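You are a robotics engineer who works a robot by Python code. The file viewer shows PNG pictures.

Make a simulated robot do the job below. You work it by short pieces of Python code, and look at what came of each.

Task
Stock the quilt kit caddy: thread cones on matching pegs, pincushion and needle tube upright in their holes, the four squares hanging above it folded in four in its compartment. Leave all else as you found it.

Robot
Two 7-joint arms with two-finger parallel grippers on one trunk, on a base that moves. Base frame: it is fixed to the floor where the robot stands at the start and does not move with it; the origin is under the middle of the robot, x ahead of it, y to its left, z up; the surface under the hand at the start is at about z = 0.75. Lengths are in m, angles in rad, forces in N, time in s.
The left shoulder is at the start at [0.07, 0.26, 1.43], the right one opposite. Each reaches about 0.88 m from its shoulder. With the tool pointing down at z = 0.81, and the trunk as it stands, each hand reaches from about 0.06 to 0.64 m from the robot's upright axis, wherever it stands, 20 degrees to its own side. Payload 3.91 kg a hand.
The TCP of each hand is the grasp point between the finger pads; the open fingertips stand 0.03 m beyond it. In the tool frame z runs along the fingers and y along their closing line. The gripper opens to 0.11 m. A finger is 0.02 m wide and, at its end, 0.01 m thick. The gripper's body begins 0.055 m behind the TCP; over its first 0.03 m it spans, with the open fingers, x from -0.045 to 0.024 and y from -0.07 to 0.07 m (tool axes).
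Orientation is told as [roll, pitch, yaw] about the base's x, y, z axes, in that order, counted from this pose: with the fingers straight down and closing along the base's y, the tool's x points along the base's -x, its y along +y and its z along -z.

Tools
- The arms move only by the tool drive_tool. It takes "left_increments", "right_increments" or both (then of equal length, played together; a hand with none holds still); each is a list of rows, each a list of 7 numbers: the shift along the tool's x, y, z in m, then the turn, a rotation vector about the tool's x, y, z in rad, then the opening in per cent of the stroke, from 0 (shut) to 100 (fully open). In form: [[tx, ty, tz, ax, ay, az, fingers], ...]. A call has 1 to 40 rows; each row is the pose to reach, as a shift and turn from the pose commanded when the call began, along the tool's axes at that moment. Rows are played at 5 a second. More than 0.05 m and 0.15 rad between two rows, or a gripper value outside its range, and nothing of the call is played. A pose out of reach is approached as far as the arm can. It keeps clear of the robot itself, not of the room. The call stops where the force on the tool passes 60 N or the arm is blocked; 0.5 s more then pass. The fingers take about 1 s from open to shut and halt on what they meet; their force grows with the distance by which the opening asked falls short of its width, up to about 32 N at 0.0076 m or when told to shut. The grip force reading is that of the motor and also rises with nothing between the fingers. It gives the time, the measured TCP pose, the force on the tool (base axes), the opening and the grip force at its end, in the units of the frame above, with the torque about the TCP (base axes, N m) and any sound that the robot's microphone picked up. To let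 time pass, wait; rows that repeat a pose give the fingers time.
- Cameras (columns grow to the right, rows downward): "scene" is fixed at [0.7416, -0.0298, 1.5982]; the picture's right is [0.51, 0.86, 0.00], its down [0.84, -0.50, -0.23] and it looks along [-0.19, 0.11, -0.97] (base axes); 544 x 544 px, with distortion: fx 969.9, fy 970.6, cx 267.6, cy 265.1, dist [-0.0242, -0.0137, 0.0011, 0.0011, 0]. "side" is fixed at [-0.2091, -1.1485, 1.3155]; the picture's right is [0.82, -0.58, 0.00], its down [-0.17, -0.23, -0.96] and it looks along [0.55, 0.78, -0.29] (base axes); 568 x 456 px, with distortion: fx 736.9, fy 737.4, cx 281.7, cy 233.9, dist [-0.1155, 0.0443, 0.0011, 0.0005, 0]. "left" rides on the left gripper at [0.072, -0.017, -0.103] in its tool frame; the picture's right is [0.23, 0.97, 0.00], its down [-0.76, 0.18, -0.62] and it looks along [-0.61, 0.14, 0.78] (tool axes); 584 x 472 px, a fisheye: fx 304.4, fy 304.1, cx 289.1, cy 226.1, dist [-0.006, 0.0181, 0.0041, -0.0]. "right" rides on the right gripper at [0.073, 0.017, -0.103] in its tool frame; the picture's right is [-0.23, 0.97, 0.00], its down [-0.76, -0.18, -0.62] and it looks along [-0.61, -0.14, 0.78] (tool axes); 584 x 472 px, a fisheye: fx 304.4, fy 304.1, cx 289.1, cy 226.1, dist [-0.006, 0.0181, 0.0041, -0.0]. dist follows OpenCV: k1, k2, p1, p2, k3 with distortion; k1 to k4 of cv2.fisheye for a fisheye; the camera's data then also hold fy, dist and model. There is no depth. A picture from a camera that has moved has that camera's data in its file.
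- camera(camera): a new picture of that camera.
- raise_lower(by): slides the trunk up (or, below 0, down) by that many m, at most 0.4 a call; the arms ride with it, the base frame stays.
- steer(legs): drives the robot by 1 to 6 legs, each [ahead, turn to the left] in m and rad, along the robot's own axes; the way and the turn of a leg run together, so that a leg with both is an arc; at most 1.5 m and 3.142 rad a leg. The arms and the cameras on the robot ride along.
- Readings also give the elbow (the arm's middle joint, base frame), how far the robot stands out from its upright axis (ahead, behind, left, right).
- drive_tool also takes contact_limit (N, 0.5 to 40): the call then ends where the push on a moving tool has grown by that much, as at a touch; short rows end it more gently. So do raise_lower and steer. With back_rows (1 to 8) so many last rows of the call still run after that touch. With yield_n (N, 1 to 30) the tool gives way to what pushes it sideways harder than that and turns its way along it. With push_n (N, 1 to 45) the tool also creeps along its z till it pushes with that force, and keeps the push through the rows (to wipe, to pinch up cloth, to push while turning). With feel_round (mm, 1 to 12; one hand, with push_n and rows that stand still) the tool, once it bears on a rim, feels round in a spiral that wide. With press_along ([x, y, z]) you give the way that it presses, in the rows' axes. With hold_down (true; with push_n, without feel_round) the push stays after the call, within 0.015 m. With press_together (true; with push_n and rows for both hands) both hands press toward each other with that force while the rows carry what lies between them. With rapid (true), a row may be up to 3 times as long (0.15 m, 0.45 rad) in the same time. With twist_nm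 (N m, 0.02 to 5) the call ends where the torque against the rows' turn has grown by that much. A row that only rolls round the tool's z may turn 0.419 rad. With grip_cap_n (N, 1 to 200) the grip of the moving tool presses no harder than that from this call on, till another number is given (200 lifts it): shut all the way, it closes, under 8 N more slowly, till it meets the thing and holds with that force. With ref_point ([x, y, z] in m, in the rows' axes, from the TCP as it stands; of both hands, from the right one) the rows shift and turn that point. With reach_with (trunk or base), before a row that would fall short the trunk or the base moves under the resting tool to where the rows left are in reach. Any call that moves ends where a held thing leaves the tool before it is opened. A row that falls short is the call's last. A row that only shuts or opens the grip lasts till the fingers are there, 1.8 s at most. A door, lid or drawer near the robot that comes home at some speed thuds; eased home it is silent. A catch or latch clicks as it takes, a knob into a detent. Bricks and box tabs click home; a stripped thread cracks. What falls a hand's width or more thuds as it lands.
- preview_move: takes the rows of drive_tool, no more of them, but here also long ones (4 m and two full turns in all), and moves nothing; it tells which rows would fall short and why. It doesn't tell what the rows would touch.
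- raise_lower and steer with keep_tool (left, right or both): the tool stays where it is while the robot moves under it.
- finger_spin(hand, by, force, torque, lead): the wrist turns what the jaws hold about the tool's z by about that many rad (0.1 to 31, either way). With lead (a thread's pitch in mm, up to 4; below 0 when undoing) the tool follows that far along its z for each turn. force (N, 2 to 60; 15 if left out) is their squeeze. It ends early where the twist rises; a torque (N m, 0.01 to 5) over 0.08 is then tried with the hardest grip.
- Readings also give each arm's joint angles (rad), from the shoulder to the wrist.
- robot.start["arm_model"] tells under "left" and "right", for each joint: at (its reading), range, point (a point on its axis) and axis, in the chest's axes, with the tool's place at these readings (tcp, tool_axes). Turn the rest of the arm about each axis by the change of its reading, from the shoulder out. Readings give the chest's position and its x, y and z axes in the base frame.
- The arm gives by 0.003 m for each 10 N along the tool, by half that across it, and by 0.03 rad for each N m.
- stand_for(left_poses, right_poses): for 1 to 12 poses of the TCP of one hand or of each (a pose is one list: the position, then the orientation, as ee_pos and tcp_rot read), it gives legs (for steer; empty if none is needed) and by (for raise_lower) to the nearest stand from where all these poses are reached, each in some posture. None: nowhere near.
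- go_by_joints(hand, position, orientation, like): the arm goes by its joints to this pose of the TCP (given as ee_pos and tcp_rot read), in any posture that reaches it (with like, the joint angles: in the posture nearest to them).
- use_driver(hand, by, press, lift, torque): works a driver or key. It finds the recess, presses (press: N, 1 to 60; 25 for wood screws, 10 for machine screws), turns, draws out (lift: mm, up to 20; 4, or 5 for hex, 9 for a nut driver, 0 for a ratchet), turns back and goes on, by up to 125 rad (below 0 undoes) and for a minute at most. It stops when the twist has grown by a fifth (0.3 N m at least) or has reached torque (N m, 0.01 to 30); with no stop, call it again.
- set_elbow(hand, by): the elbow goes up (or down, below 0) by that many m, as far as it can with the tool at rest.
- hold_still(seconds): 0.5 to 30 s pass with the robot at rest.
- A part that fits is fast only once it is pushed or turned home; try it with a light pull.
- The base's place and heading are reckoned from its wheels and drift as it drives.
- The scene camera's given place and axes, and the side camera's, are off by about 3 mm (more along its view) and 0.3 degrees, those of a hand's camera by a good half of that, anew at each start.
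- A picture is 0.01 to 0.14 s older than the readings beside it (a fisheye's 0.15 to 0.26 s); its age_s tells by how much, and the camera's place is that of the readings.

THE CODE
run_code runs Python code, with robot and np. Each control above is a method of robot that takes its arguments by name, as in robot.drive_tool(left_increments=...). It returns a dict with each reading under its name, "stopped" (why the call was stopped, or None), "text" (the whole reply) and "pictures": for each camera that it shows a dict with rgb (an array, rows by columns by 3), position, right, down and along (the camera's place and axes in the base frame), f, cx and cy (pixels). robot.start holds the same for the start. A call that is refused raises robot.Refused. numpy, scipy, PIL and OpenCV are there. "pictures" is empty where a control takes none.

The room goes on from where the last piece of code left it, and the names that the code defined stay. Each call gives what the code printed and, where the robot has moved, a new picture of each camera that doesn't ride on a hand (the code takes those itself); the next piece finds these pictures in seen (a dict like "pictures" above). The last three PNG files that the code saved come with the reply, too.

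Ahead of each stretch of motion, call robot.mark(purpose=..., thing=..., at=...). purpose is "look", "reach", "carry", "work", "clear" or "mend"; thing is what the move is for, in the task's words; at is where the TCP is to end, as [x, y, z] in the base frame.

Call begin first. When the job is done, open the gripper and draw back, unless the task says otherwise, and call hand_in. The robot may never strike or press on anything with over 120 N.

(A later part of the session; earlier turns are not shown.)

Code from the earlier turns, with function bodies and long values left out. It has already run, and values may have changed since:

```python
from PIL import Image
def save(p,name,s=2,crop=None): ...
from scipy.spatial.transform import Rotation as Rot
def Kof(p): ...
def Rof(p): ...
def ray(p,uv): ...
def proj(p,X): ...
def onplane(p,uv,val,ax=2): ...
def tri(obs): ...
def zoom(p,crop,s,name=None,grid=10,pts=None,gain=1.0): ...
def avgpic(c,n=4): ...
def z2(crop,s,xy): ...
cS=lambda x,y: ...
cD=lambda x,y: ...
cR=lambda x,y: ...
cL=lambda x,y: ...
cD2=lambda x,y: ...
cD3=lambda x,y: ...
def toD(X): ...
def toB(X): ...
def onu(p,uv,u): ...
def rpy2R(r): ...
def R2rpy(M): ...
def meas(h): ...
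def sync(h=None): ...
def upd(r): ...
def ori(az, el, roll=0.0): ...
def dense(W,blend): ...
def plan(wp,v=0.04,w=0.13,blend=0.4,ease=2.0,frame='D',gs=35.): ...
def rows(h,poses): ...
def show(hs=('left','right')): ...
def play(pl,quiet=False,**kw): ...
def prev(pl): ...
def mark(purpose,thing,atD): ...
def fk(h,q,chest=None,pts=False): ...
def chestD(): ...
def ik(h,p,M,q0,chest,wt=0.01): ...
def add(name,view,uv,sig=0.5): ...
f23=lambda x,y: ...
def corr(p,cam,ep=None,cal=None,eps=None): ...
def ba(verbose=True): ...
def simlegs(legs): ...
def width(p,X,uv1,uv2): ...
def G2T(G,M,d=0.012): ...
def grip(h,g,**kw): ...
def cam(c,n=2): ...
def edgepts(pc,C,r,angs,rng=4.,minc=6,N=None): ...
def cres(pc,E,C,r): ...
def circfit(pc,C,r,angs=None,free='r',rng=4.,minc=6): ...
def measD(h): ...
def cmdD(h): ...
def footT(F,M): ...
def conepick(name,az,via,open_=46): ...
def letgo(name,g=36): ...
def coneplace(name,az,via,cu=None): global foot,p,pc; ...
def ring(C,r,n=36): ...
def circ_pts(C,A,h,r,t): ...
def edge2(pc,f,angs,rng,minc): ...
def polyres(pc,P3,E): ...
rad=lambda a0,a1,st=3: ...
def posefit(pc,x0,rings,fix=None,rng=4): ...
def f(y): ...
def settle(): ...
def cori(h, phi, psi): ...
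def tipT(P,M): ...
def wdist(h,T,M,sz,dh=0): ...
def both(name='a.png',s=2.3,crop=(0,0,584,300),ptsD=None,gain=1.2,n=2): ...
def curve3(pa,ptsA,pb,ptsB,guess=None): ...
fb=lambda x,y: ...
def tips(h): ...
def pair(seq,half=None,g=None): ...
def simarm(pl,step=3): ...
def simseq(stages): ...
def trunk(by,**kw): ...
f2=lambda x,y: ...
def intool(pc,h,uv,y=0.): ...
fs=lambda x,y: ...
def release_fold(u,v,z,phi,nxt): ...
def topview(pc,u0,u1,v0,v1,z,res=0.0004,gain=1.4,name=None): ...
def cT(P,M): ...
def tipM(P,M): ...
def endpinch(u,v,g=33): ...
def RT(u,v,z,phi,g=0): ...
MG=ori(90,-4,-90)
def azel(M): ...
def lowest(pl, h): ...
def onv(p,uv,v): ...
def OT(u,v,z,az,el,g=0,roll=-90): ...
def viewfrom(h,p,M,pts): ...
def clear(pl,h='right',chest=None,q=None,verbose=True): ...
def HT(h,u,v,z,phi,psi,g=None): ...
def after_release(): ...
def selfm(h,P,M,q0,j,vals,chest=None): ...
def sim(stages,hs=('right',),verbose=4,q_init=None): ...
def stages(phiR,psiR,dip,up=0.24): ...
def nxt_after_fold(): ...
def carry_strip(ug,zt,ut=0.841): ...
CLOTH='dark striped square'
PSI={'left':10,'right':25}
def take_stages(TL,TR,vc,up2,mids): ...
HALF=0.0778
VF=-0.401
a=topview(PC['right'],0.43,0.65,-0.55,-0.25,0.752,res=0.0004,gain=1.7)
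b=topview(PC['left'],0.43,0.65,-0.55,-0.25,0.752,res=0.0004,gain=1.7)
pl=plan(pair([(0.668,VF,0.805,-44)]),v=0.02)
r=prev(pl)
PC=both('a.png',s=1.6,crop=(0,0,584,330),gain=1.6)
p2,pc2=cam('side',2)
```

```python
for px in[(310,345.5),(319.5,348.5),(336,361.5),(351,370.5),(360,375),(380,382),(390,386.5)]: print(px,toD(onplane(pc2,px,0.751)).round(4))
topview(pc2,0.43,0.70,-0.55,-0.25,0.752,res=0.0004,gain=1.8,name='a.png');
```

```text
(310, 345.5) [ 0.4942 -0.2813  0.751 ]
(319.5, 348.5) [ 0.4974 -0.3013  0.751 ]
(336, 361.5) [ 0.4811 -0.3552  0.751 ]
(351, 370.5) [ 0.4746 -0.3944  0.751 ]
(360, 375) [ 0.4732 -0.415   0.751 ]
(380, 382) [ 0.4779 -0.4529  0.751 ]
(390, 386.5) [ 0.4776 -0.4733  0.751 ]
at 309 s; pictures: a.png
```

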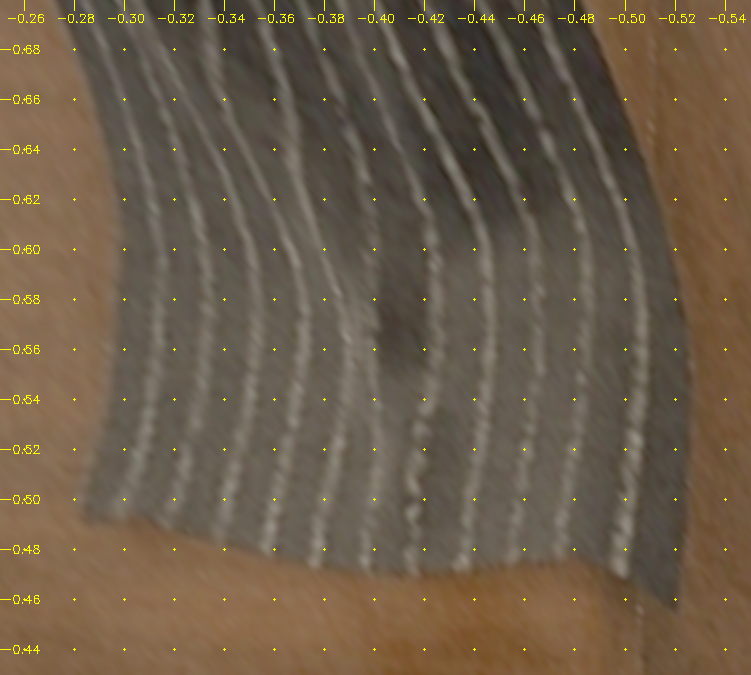

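```python
mark('mend',CLOTH,pair([(0.697,VF,0.778,-45)])['left'][0][0])
pl=plan(pair([(0.697,VF,0.778,-45)]),v=0.015);r=prev(pl);assert 'every row' in r['text'] and clear(pl)>0.02
play(pl)
p2,pc2=cam('side',2);zoom(p2,(290,280,490,420),5,'b.png',gain=1.6)
topview(pc2,0.43,0.73,-0.55,-0.25,0.752,res=0.0004,gain=1.8,name='a.png');
```

```text
5 rows: every row is in reach
clear [0.074 0.066 0.057 0.05  0.048]
>> left joints allow a turn about the tool's z of: [4.014, -0.349] | right joints allow a turn about the tool's z of: [4.712, -3.665] | stops so far: 1
left tcpD [ 0.6768 -0.3182  0.799 ] az/el [-14.2 -44.1] err [ 0.7 -0.1  0.1] F [-0.54  0.48  0.3 ] w 0.0019 gf 32.7 elb [ 0.298 -0.146  1.057] q [ 0.24 -0.07 -0.56  1.01  0.23 -0.48 -1.2 ]
right tcpD [ 0.6784 -0.4927  0.7969] az/el [ 33.2 -39.7] err [ 0.8 -1.1 -0.3] F [-0.47  0.27  0.  ] w 0.0019 gf 32.0 elb [ 0.404 -0.724  1.142] q [ 0.75  0.33 -1.83  0.98  0.21 -0.2   0.09]
t 310.5 chest [ 0.1046 -0.3561  1.4168] stopped None
at 310 s; pictures: scene, side, b.png, a.png
```

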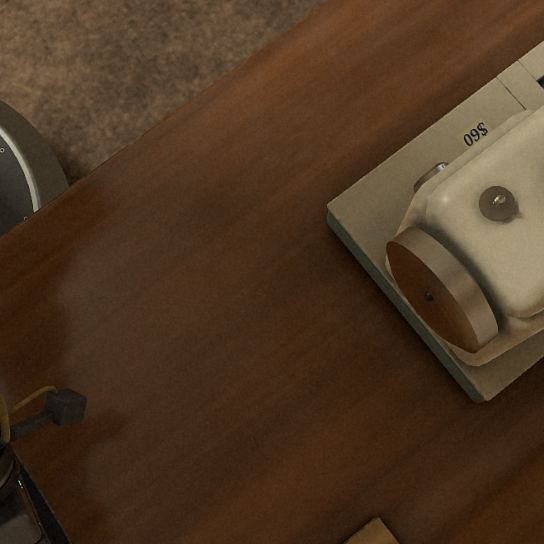

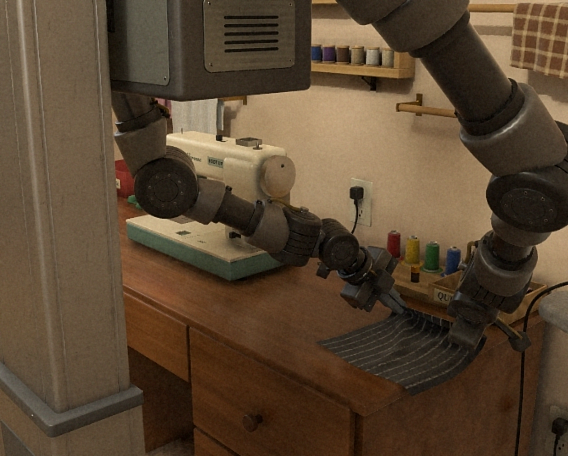

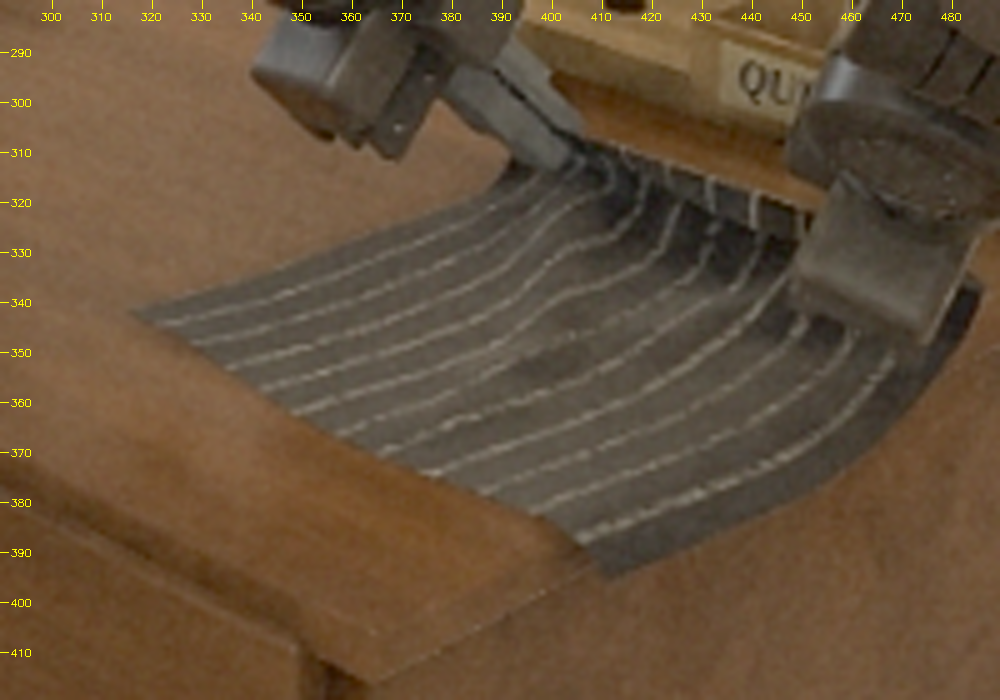

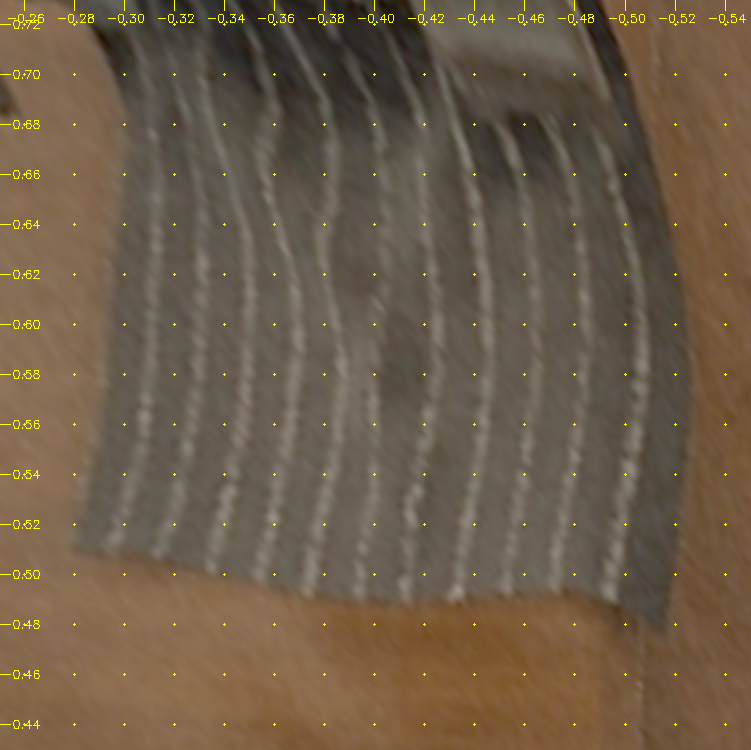

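```python
def pair2(seq):
    wp={'left':[],'right':[]}
    for u,v,z,phi,du,*g in seq:
        for h,s in(('left',1),('right',-1)):
            M=Rot.from_euler('z',-du/HALF).as_matrix()@cori(h,phi,PSI[h]);wp[h].append((tipT((u+s*du,v+s*HALF,z),M),M,g[0] if g else None))
    return wp
VF2=-0.391;UF=0.529;DU=0.004
seq=[(0.663,VF,0.806,-44,0),(0.612,-0.398,0.858,-43,0.002),(0.565,-0.394,0.824,-45,DU),(0.537,VF2,0.787,-47,DU),(UF,VF2,0.767,-47,DU)]
mark('work',CLOTH,pair2(seq)['left'][-1][0])
pl=plan(pair2(seq),v=0.022);r=prev(pl);assert 'every row' in r['text']
play(pl);settle()
PC=both('a.png',s=2.2,crop=(60,0,524,280),gain=1.7)
p2,pc2=cam('side',2);zoom(p2,(290,300,490,430),5,'b.png',gain=1.6);ps,psc=cam('scene')
```

```text
13 rows: every row is in reach
>> left joints allow a turn about the tool's z of: [3.665, -0.873] | right joints allow a turn about the tool's z of: [4.538, -3.316] | stops so far: 1
left tcpD [ 0.514  -0.3072  0.7886] az/el [-17.7 -46.1] err [ 0.8 -0.1 -0. ] F [-0.47  0.27  0.4 ] w 0.0019 gf 32.0 elb [ 0.163 -0.092  1.038] q [-0.12  0.07 -0.71  1.44  0.38 -0.54 -1.27]
right tcpD [ 0.5066 -0.4825  0.7872] az/el [ 31.2 -41.3] err [ 1.  -1.9  0.3] F [0.07 0.5  0.  ] w 0.0019 gf 32.1 elb [ 0.336 -0.774  1.116] q [ 0.57  0.48 -1.98  1.44  0.57 -0.54 -0.11]
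t 313.5 chest [ 0.1047 -0.356   1.4167] stopped None
at 314 s; pictures: scene, side, a.png, b.png
```

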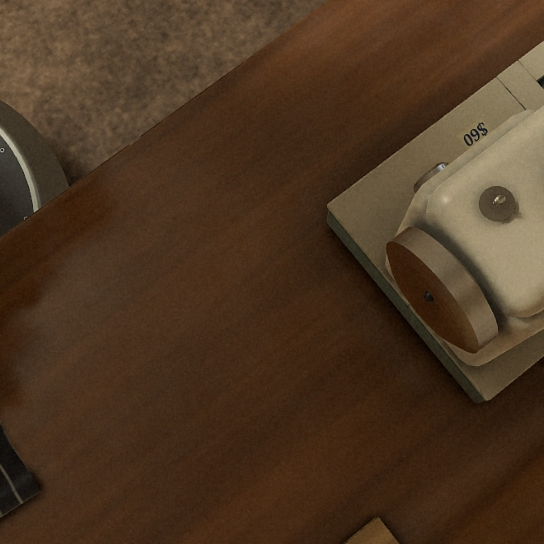

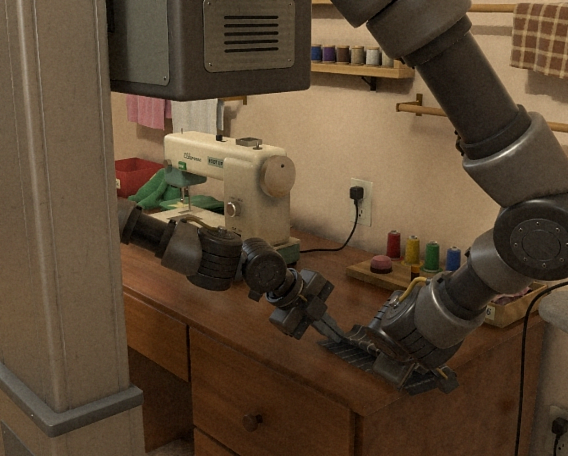

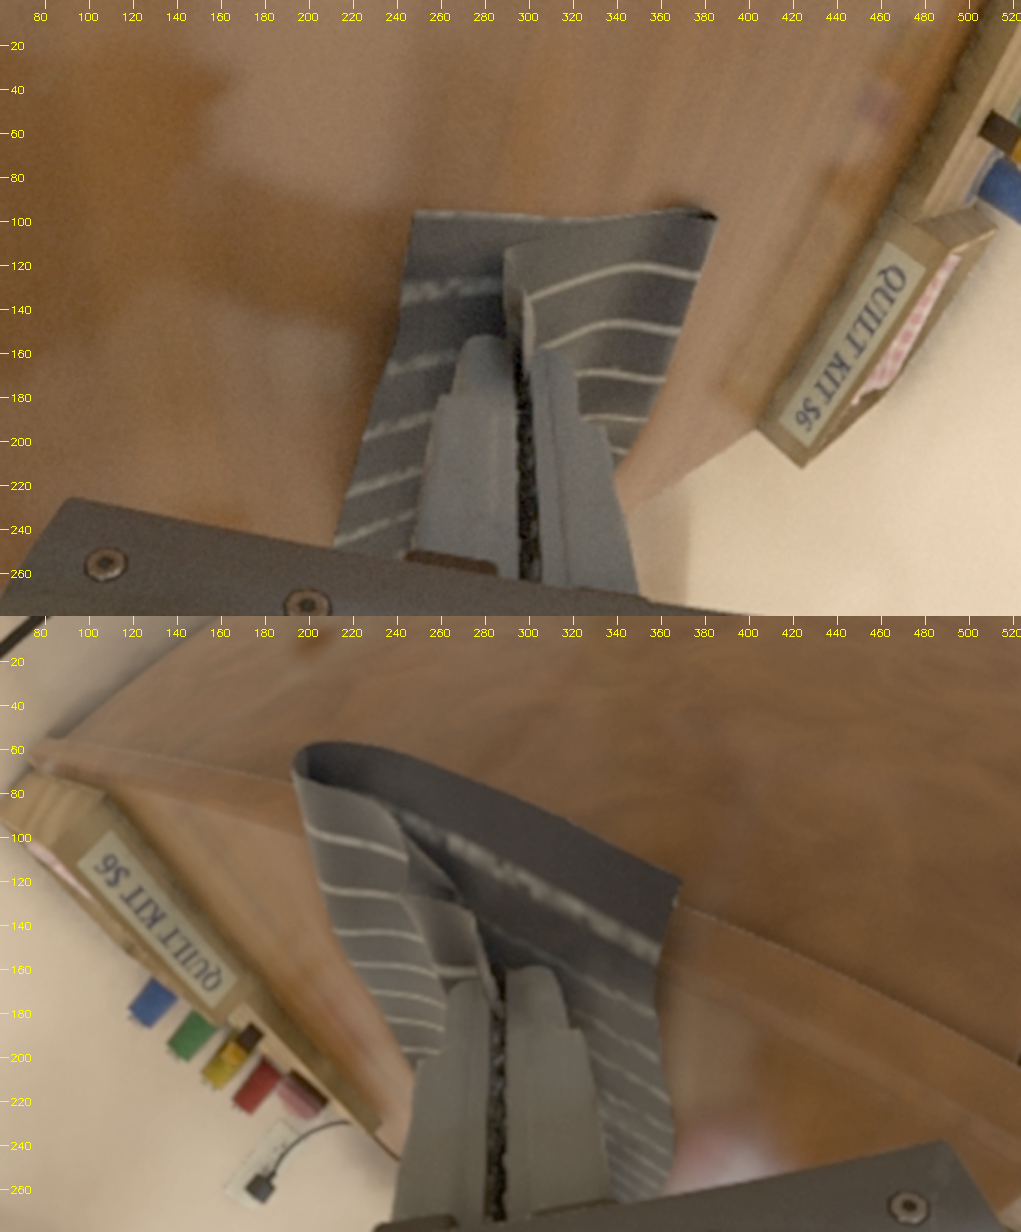

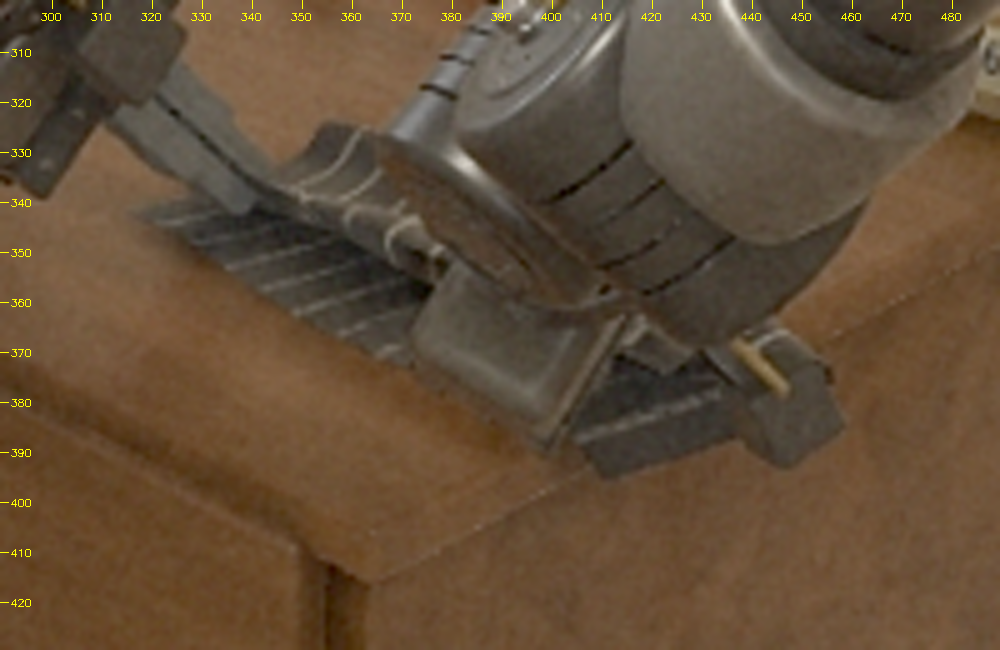

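```python
X,e=tri([(PC['left'],(385.5,98.5)),(psc,(40,491))]);print('spine L',toD(X).round(4),e)
print('edge L',toD(onplane(PC['left'],(248,95),0.751)).round(4))
X,e=tri([(PC['right'],(369.5,120)),(pc2,(410.5,395.5))]);print('edge R',toD(X).round(4),e)
print('spine R',[onv(PC['right'],(192.5,68),v).round(3) for v in(-0.505,-0.512,-0.52)])
a=topview(PC['right'],0.45,0.65,-0.55,-0.40,0.752,res=0.0003,gain=1.7)
b=topview(PC['left'],0.45,0.65,-0.40,-0.25,0.752,res=0.0003,gain=1.7)
Image.fromarray(np.hstack([b,a])).save('b.png')
```

```text
spine L [ 0.6193 -0.2883  0.7573] [array([ 0.2, -0.5]), array([-0.4,  0.1])]
edge L [ 0.5153 -0.2734  0.751 ]
edge R [ 0.4918 -0.5031  0.7419] [array([ 0.6, -1.4]), array([-0.2, -0.4])]
spine R [array([ 0.614, -0.505,  0.742]), array([ 0.6  , -0.512,  0.748]), array([ 0.584, -0.52 ,  0.756])]
at 314 s; pictures: b.png
```

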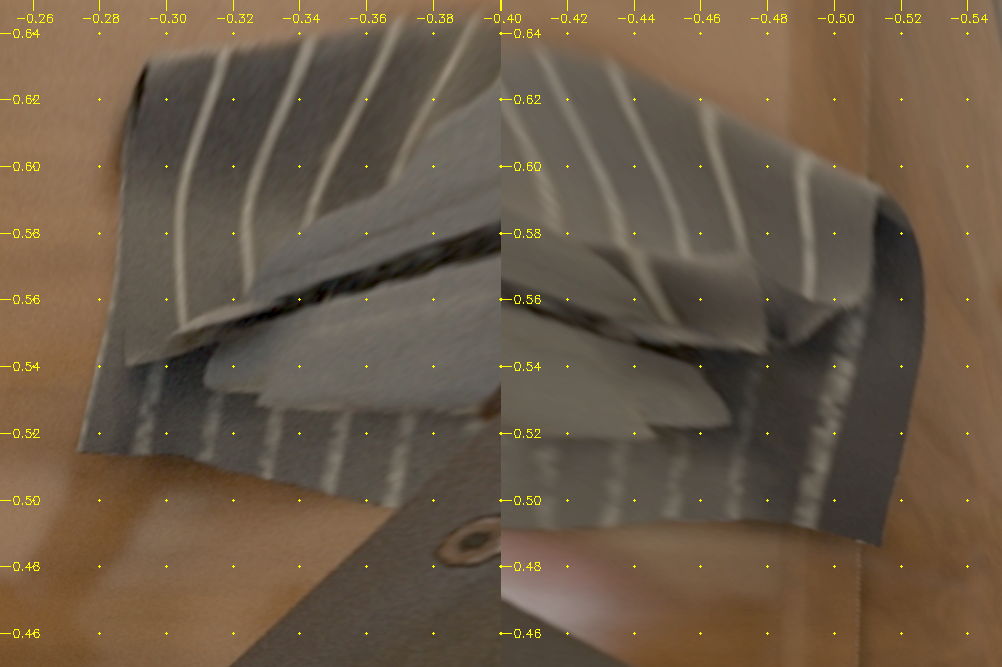

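```python
mark('clear',CLOTH,(0.49,-0.31,0.79))
UF=0.534;DU=0.008
play(plan(pair2([(UF,VF2,0.767,-47,DU,0),(UF,VF2,0.770,-47,DU,12)]),v=0.008,ease=0,gs=6.,blend=0.0),quiet=True)
preS=tipT((0.526,-0.539,0.75),MG)
def nxt_after_fold():
    return {'right':[(np.array([0.49,-0.53,0.86]),ori(45,-30,-95),40),(np.array([0.515,-0.562,0.895]),ori(72,-13,-92),55),(preS+[0,0,0.148],MG,62)],
            'left':[HT('left',0.50,-0.28,0.87,-38,12,25),HT('left',0.57,-0.24,1.03,-22,14,45),HT('left',0.63,-0.21,1.13,-10,16,58)]}
wp=pair2([(UF-0.04,VF2,0.775,-47,DU,14)]);nx=nxt_after_fold()
for h in wp: wp[h]+=nx[h]
pl=plan(wp,v=0.04,blend=[0.25]+[0.4]*5);r=prev(pl);assert 'every row' in r['text'] and clear(pl)>0.015
play(pl);settle()
pr,prc=cam('right',2);zoom(pr,(200,0,584,300),2.5,'a.png',grid=20,gain=1.7)
p2,pc2=cam('side',2);zoom(p2,(290,300,490,430),5,'b.png',gain=1.6);
```

```text
>> left joints allow a turn about the tool's z of: [3.491, -1.047] | right joints allow a turn about the tool's z of: [4.363, -3.316] | stops so far: 1
16 rows: every row is in reach
clear [0.198 0.219 0.214 0.208 0.202 0.193 0.178 0.161 0.143 0.124 0.107 0.091 0.075 0.061 0.053 0.049]
>> left joints allow a turn about the tool's z of: [1.571, -4.363] | right joints allow a turn about the tool's z of: [5.061, -3.142] | stops so far: 1
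left tcpD [ 0.6017 -0.2022  1.1354] az/el [-16.1  -9.4] err [ 0.2 -0.4  0.4] F [-0.5   0.78  0.3 ] w 0.0627 gf 0.1 elb [0.198 0.029 1.061] q [-0.05  0.39 -0.59  2.28  0.42 -0.68 -1.43]
right tcpD [ 0.5262 -0.5706  0.9005] az/el [90.  -4.4] err [ 0.4 -1.6  0.4] F [-0.21 -0.07  0.  ] w 0.0688 gf 0.0 elb [ 0.36  -0.814  1.158] q [ 0.7   0.59 -1.94  0.89  0.65  1.18 -0.46]
t 319.2 chest [ 0.1046 -0.3559  1.4178] stopped None
at 320 s; pictures: scene, side, a.png, b.png
```

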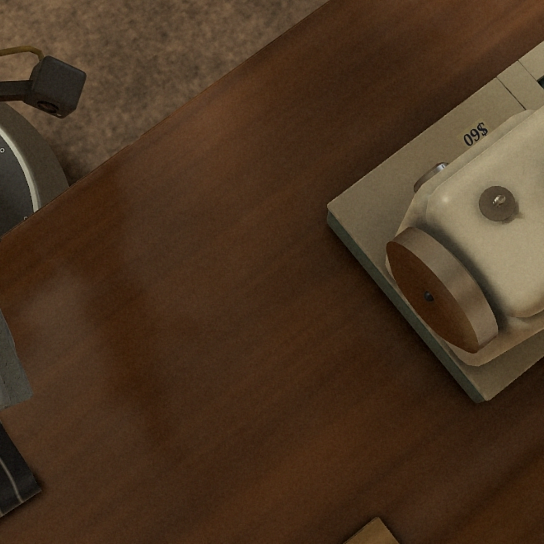

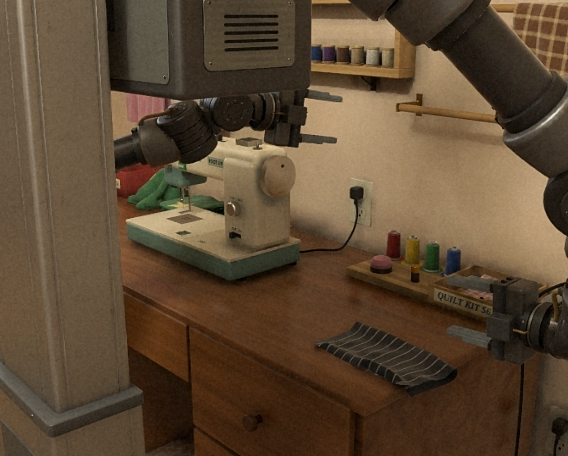

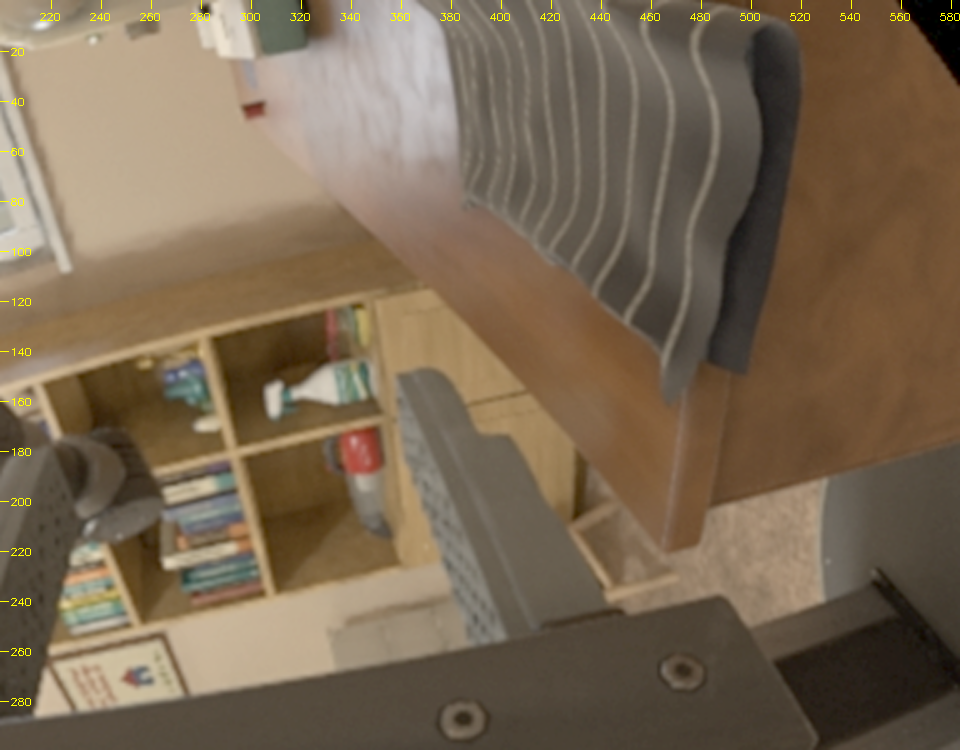

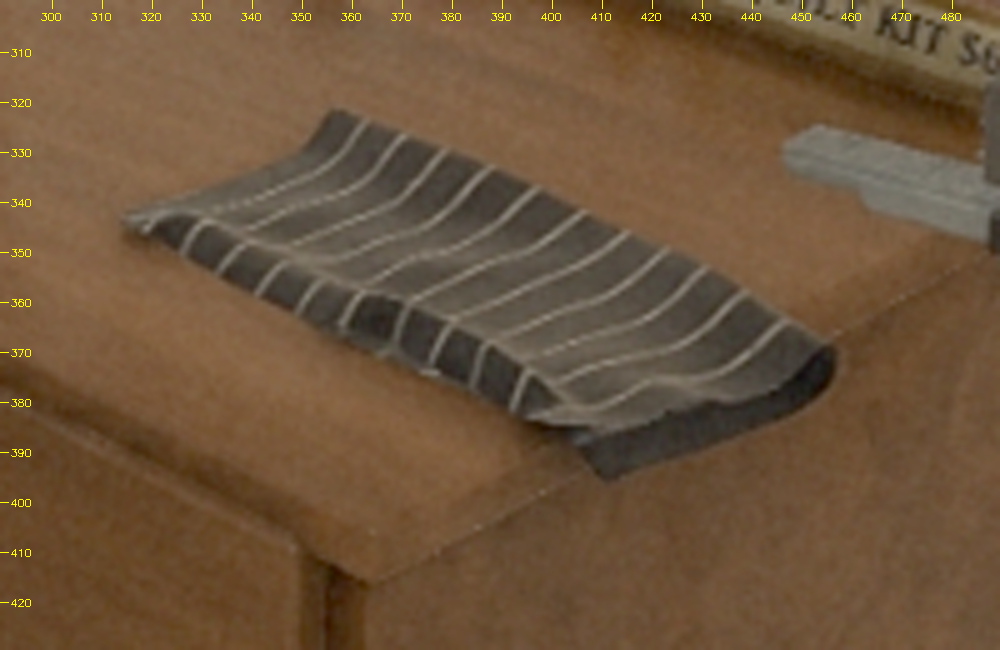

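```python
print(curve3(prc,[(468,160),(484,140),(489,112),(495,85),(503,60),(501,25)],pc2,[(395,382.5),(401,384.5),(408,386),(420,383),(430,379.5),(438,380),(445,377),(451,372),(455,369)]).round(4))
print(curve3(prc,[(498,149),(505,120),(514,80),(520,40),(518,15)],pc2,[(411,395.5),(425,391),(440,385),(450,381),(456,375)]).round(4))
print(toD(tri([(prc,(385,82)),(pc2,(314.5,343))])[0]).round(4))
topview(pc2,0.45,0.66,-0.55,-0.25,0.756,res=0.0004,gain=1.8,name='a.png');
```

```text
[[ 0.4811 -0.4914  0.7603  0.    ]
 [ 0.5061 -0.5091  0.7599  0.    ]
 [ 0.5255 -0.5062  0.7549  0.    ]
 [ 0.5445 -0.5061  0.7505  0.    ]
 [ 0.565  -0.5218  0.7576  0.    ]
 [ 0.5857 -0.5171  0.7551  0.    ]]
[[ 0.4944 -0.5053  0.742   0.    ]
 [ 0.5168 -0.5042  0.7371  0.    ]
 [ 0.549  -0.5125  0.739   0.    ]
 [ 0.5764 -0.5168  0.7388  0.    ]
 [ 0.5912 -0.4953  0.7202  0.    ]]
[ 0.4983 -0.2884  0.756 ]
at 320 s; pictures: a.png
```

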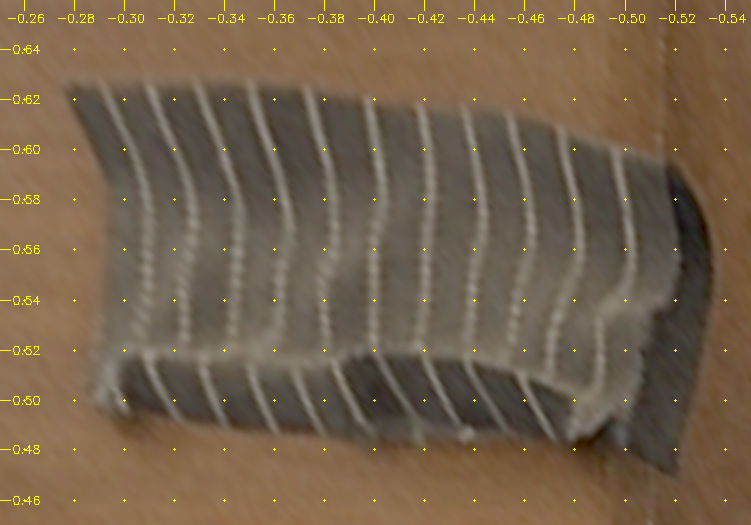

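```python
MG2=ori(86,-4,-90);G=tipT((0.544,-0.4875,0.7515),MG2)
mark('reach',CLOTH,G)
trunk(-0.148)
pr,prc=cam('right',1);a=zoom(pr,(150,0,450,260),3,grid=20,gain=1.7)
pl=plan({'right':[(tipT((0.54,-0.515,0.751),MG2),MG2,58),(G,MG2,56)]},v=0.02,ease=1.5);r=prev(pl);assert clear(pl)>0.008 and 'every row' in r['text']
play(pl,quiet=True)
play(plan({'right':[(G,MG2,0)]},ease=0,gs=16.))
pr,prc=cam('right',2);b=zoom(pr,(150,0,450,260),3,grid=20,gain=1.7);Image.fromarray(np.hstack([a,b])).save('a.png')
p2,pc2=cam('side',2);zoom(p2,(295,310,495,440),5,'b.png',gain=1.6);
```

```text
5 rows: every row is in reach
clear [0.047 0.052 0.056 0.06  0.061]
>> right joints allow a turn about the tool's z of: [5.236, -3.316] | stops so far: 1
>> right joints allow a turn about the tool's z of: [5.236, -3.316] | stops so far: 1
right tcpD [ 0.5424 -0.5191  0.7542] az/el [86.  -4.2] err [ 0.7 -1.7  0.6] F [-0.48  0.17  0.4 ] w 0.0019 gf 31.6 elb [ 0.374 -0.796  1.008] q [ 0.73  0.53 -2.    0.96  0.68  0.99 -0.44]
t 325.3 chest [ 0.1046 -0.356   1.2696] stopped None
at 325 s; pictures: scene, side, a.png, b.png
```

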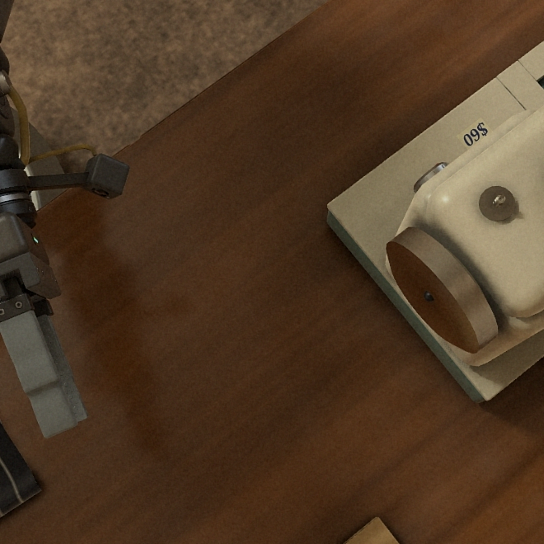

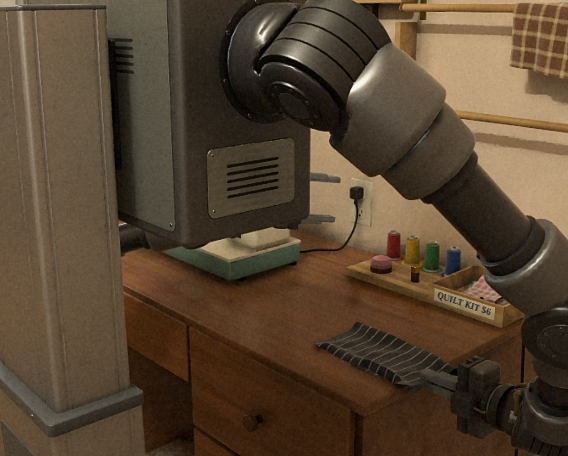

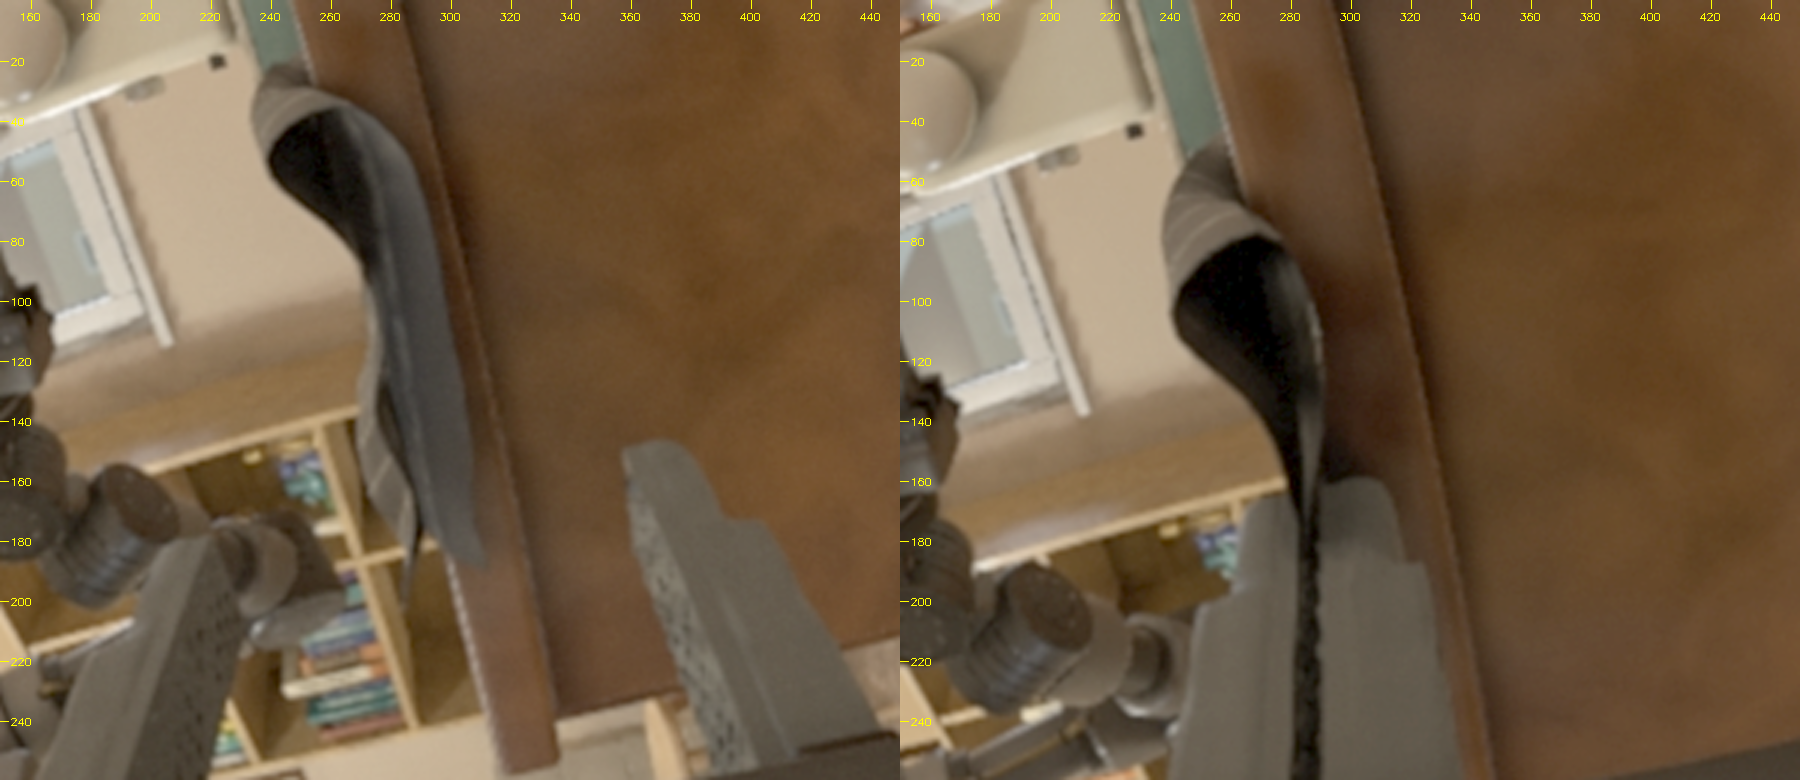

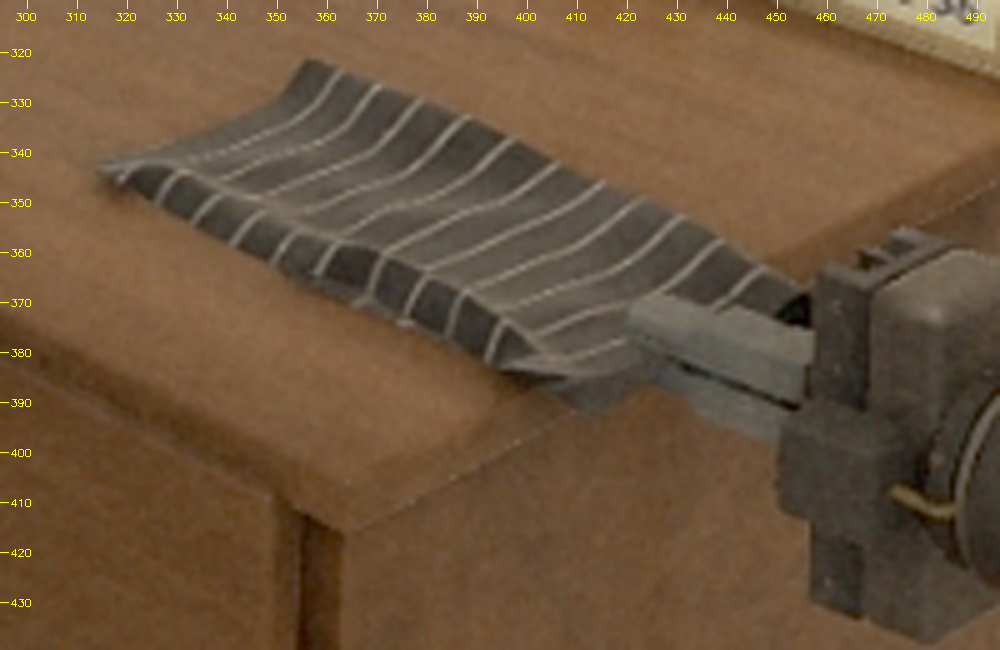

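```python
VC=-0.387
wpR=carry_strip(0.545,1.10,0.838);wpR[0]=OT(0.545,-0.476,0.80,86,-8);wpR[1]=OT(0.555,-0.425,0.925,83,-16)
pl=plan({'right':wpR},v=0.034,w=0.11,ease=2.5);r=prev(pl);assert 'every row' in r['text'] and clear(pl)>0.01
mark('carry',CLOTH,RT(0.838,VC,1.01,-27)[0])
play(pl,quiet=True)
trunk(-0.09);show()
pr,prc=cam('right',1);a=zoom(pr,(230,0,584,260),2.5,grid=20,gain=1.7)
p2,pc2=cam('side',1);b=zoom(p2,(420,200,568,330),5,gain=1.6)
Image.fromarray(np.hstack([a,b])).save('a.png')
pq,pqc=cam('left',1);zoom(pq,(150,40,420,260),3.5,'b.png',grid=20,gain=1.5);
```

```text
22 rows: every row is in reach
clear [0.057 0.051 0.052 0.053 0.064 0.078 0.097 0.12  0.143 0.168 0.19  0.208 0.221 0.232 0.24  0.248 0.256 0.264 0.27  0.271 0.273 0.274]
>> right joints allow a turn about the tool's z of: [5.061, -4.712] | stops so far: 1
left tcpD [ 0.6014 -0.2018  0.8975] az/el [-16.2  -9.4] err [-0.2 -0.1  0.5] F [-0.7  0.8  0.1] w 0.0627 gf 0.0 elb [0.2   0.033 0.824] q [-0.04  0.4  -0.61  2.28  0.44 -0.68 -1.42]
right tcpD [ 0.8115 -0.3879  1.0237] az/el [  0.1 -26.8] err [ 0.4 -0.8  0.1] F [-0.06  0.31 -0.1 ] w 0.0019 gf 31.9 elb [ 0.541 -0.623  1.225] q [ 1.71  0.05 -1.81  1.45 -1.05 -0.9   1.23]
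t 332.0 chest [ 0.1044 -0.3559  1.1793] stopped None
at 332 s; pictures: scene, side, a.png, b.png
```

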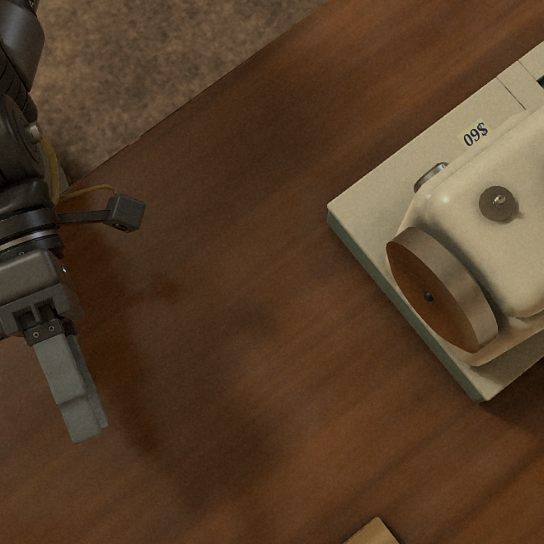

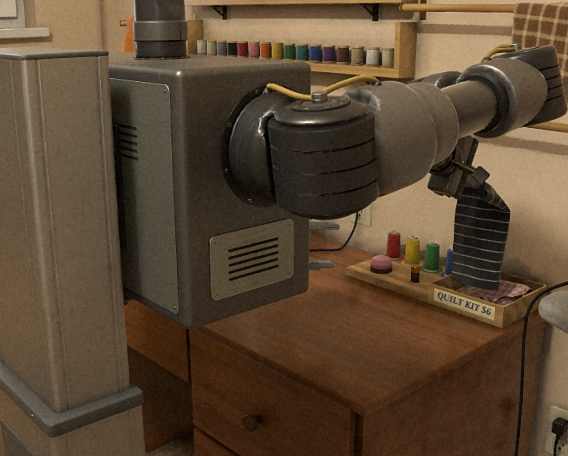

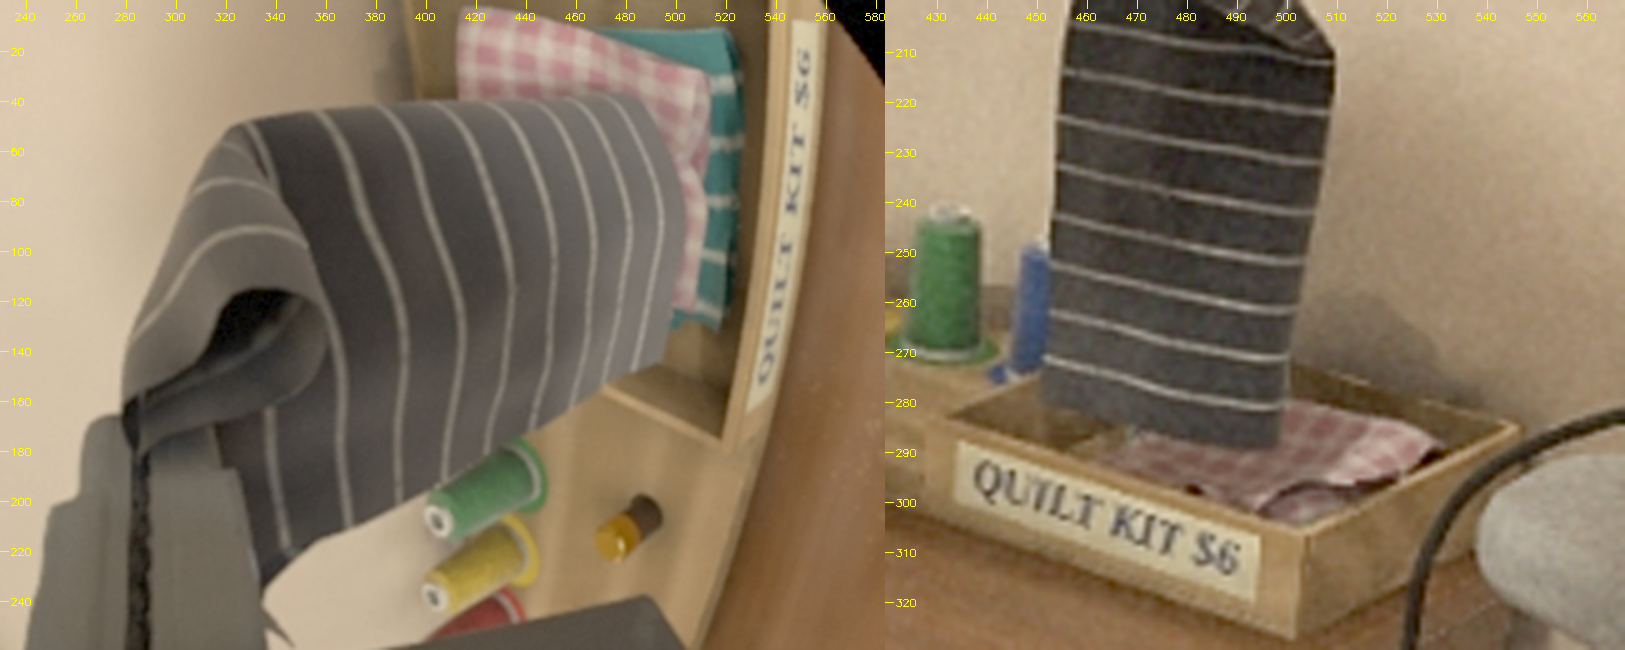

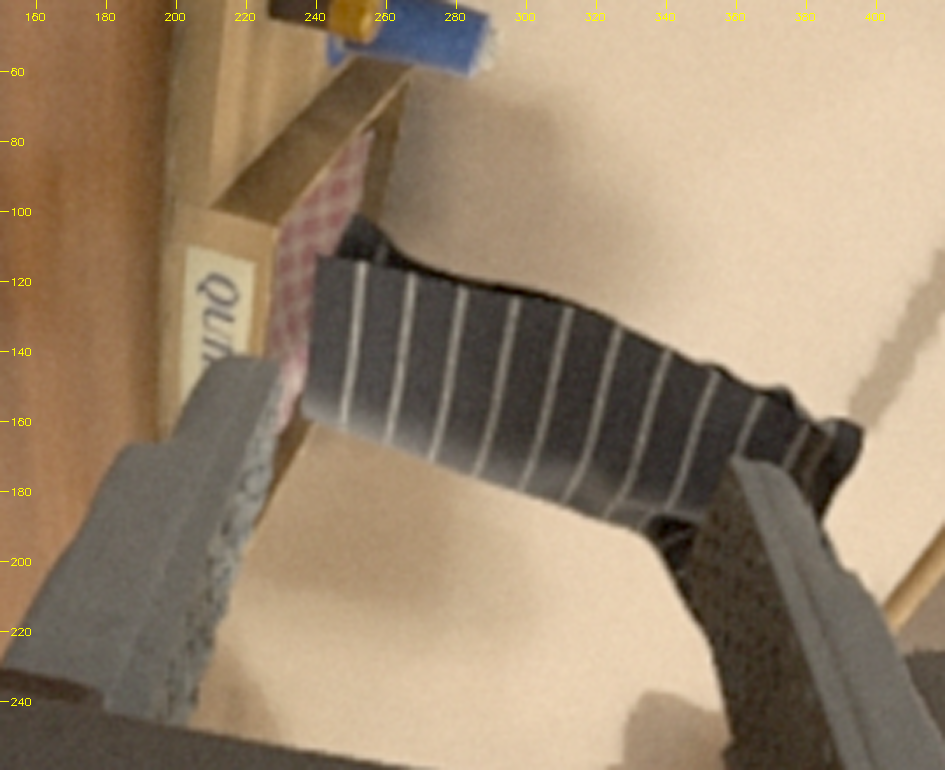

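```python
for obs in[[(prc,(495,143)),(pc2,(451,280.5)),(pqc,(240,112))],[(prc,(486,38)),(pc2,(498,289.5))],[(prc,(503,82)),(pc2,(478,286))]]:
    X,e=tri(obs);print(toD(X).round(4),e)
print(onv(pqc,(250,101),-0.335).round(3))
pl=plan({'right':[RT(0.836,VC,0.988,-27),RT(0.86,VC,0.974,-28),RT(0.917,VC,0.917,-31),RT(0.934,VC,0.88,-36),RT(0.912,VC,0.84,-42),RT(0.878,VC,0.81,-45)]},v=0.02,blend=0.4);r=prev(pl)
```

```text
[ 0.8437 -0.3349  0.7993] [array([-1.4, -1.7]), array([-0.9, -1.1]), array([-1.8,  0.5])]
[ 0.8573 -0.4328  0.8005] [array([-2.2, -3.2]), array([-1.7,  0.2])]
[ 0.8382 -0.3985  0.8042] [array([-2. , -4.3]), array([-2.1, -0.1])]
[ 0.879 -0.335  0.804]
15 rows: every row is in reach
at 332 s; pictures: scene, side
```

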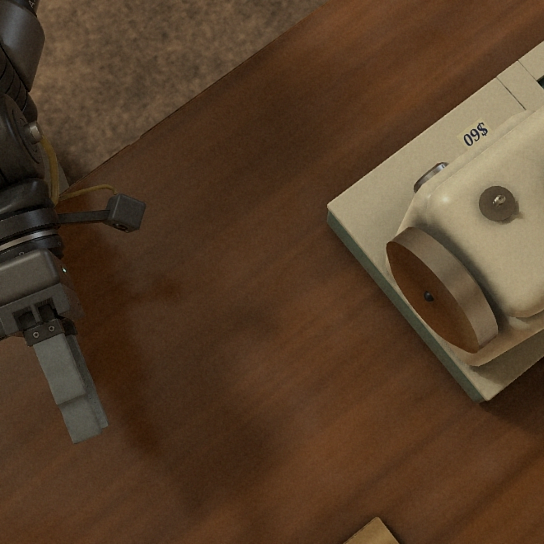

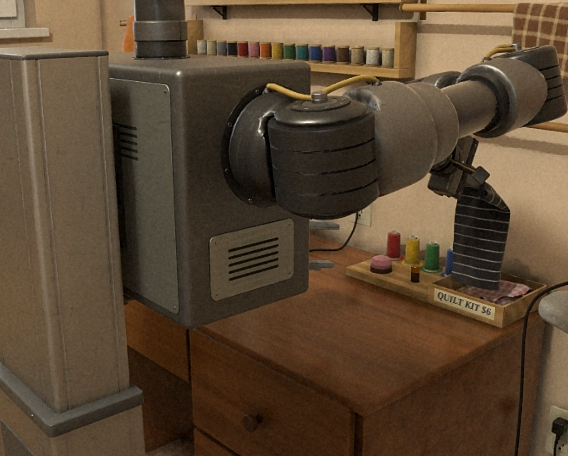

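```python
mark('work',CLOTH,RT(0.878,VC,0.81,-45)[0])
pl=plan({'right':[RT(0.828,VC,0.991,-27),RT(0.863,VC,0.978,-28),RT(0.918,VC,0.92,-31)]},v=0.018,blend=0.4);r=prev(pl);assert 'every row' in r['text']
play(pl);settle()
pr,prc=cam('right',2);a=zoom(pr,(230,0,584,260),2.5,grid=20,gain=1.7)
p2,pc2=cam('side',2);b=zoom(p2,(420,200,568,330),5,gain=1.6)
Image.fromarray(np.hstack([a,b])).save('a.png')
pq,pqc=cam('left',1);c=zoom(pq,(180,40,380,240),3.335,grid=20,gain=1.5)
d=topview(prc,0.79,0.99,-0.50,-0.29,0.785,res=0.0003,gain=1.7);Image.fromarray(np.hstack([c[:660],d[:660]])).save('b.png')
```

```text
10 rows: every row is in reach
>> right joints allow a turn about the tool's z of: [4.538, -4.363] | stops so far: 1
right tcpD [ 0.8925 -0.3878  0.9351] az/el [ -0.1 -30.9] err [ 0.3 -0.8 -0.4] F [-0.13  0.52 -0.2 ] w 0.0019 gf 32.2 elb [ 0.541 -0.579  1.165] q [ 1.56 -0.07 -1.98  0.96 -0.64 -0.65  0.88]
t 334.4 chest [ 0.1046 -0.3557  1.181 ] stopped None
at 335 s; pictures: scene, side, a.png, b.png
```

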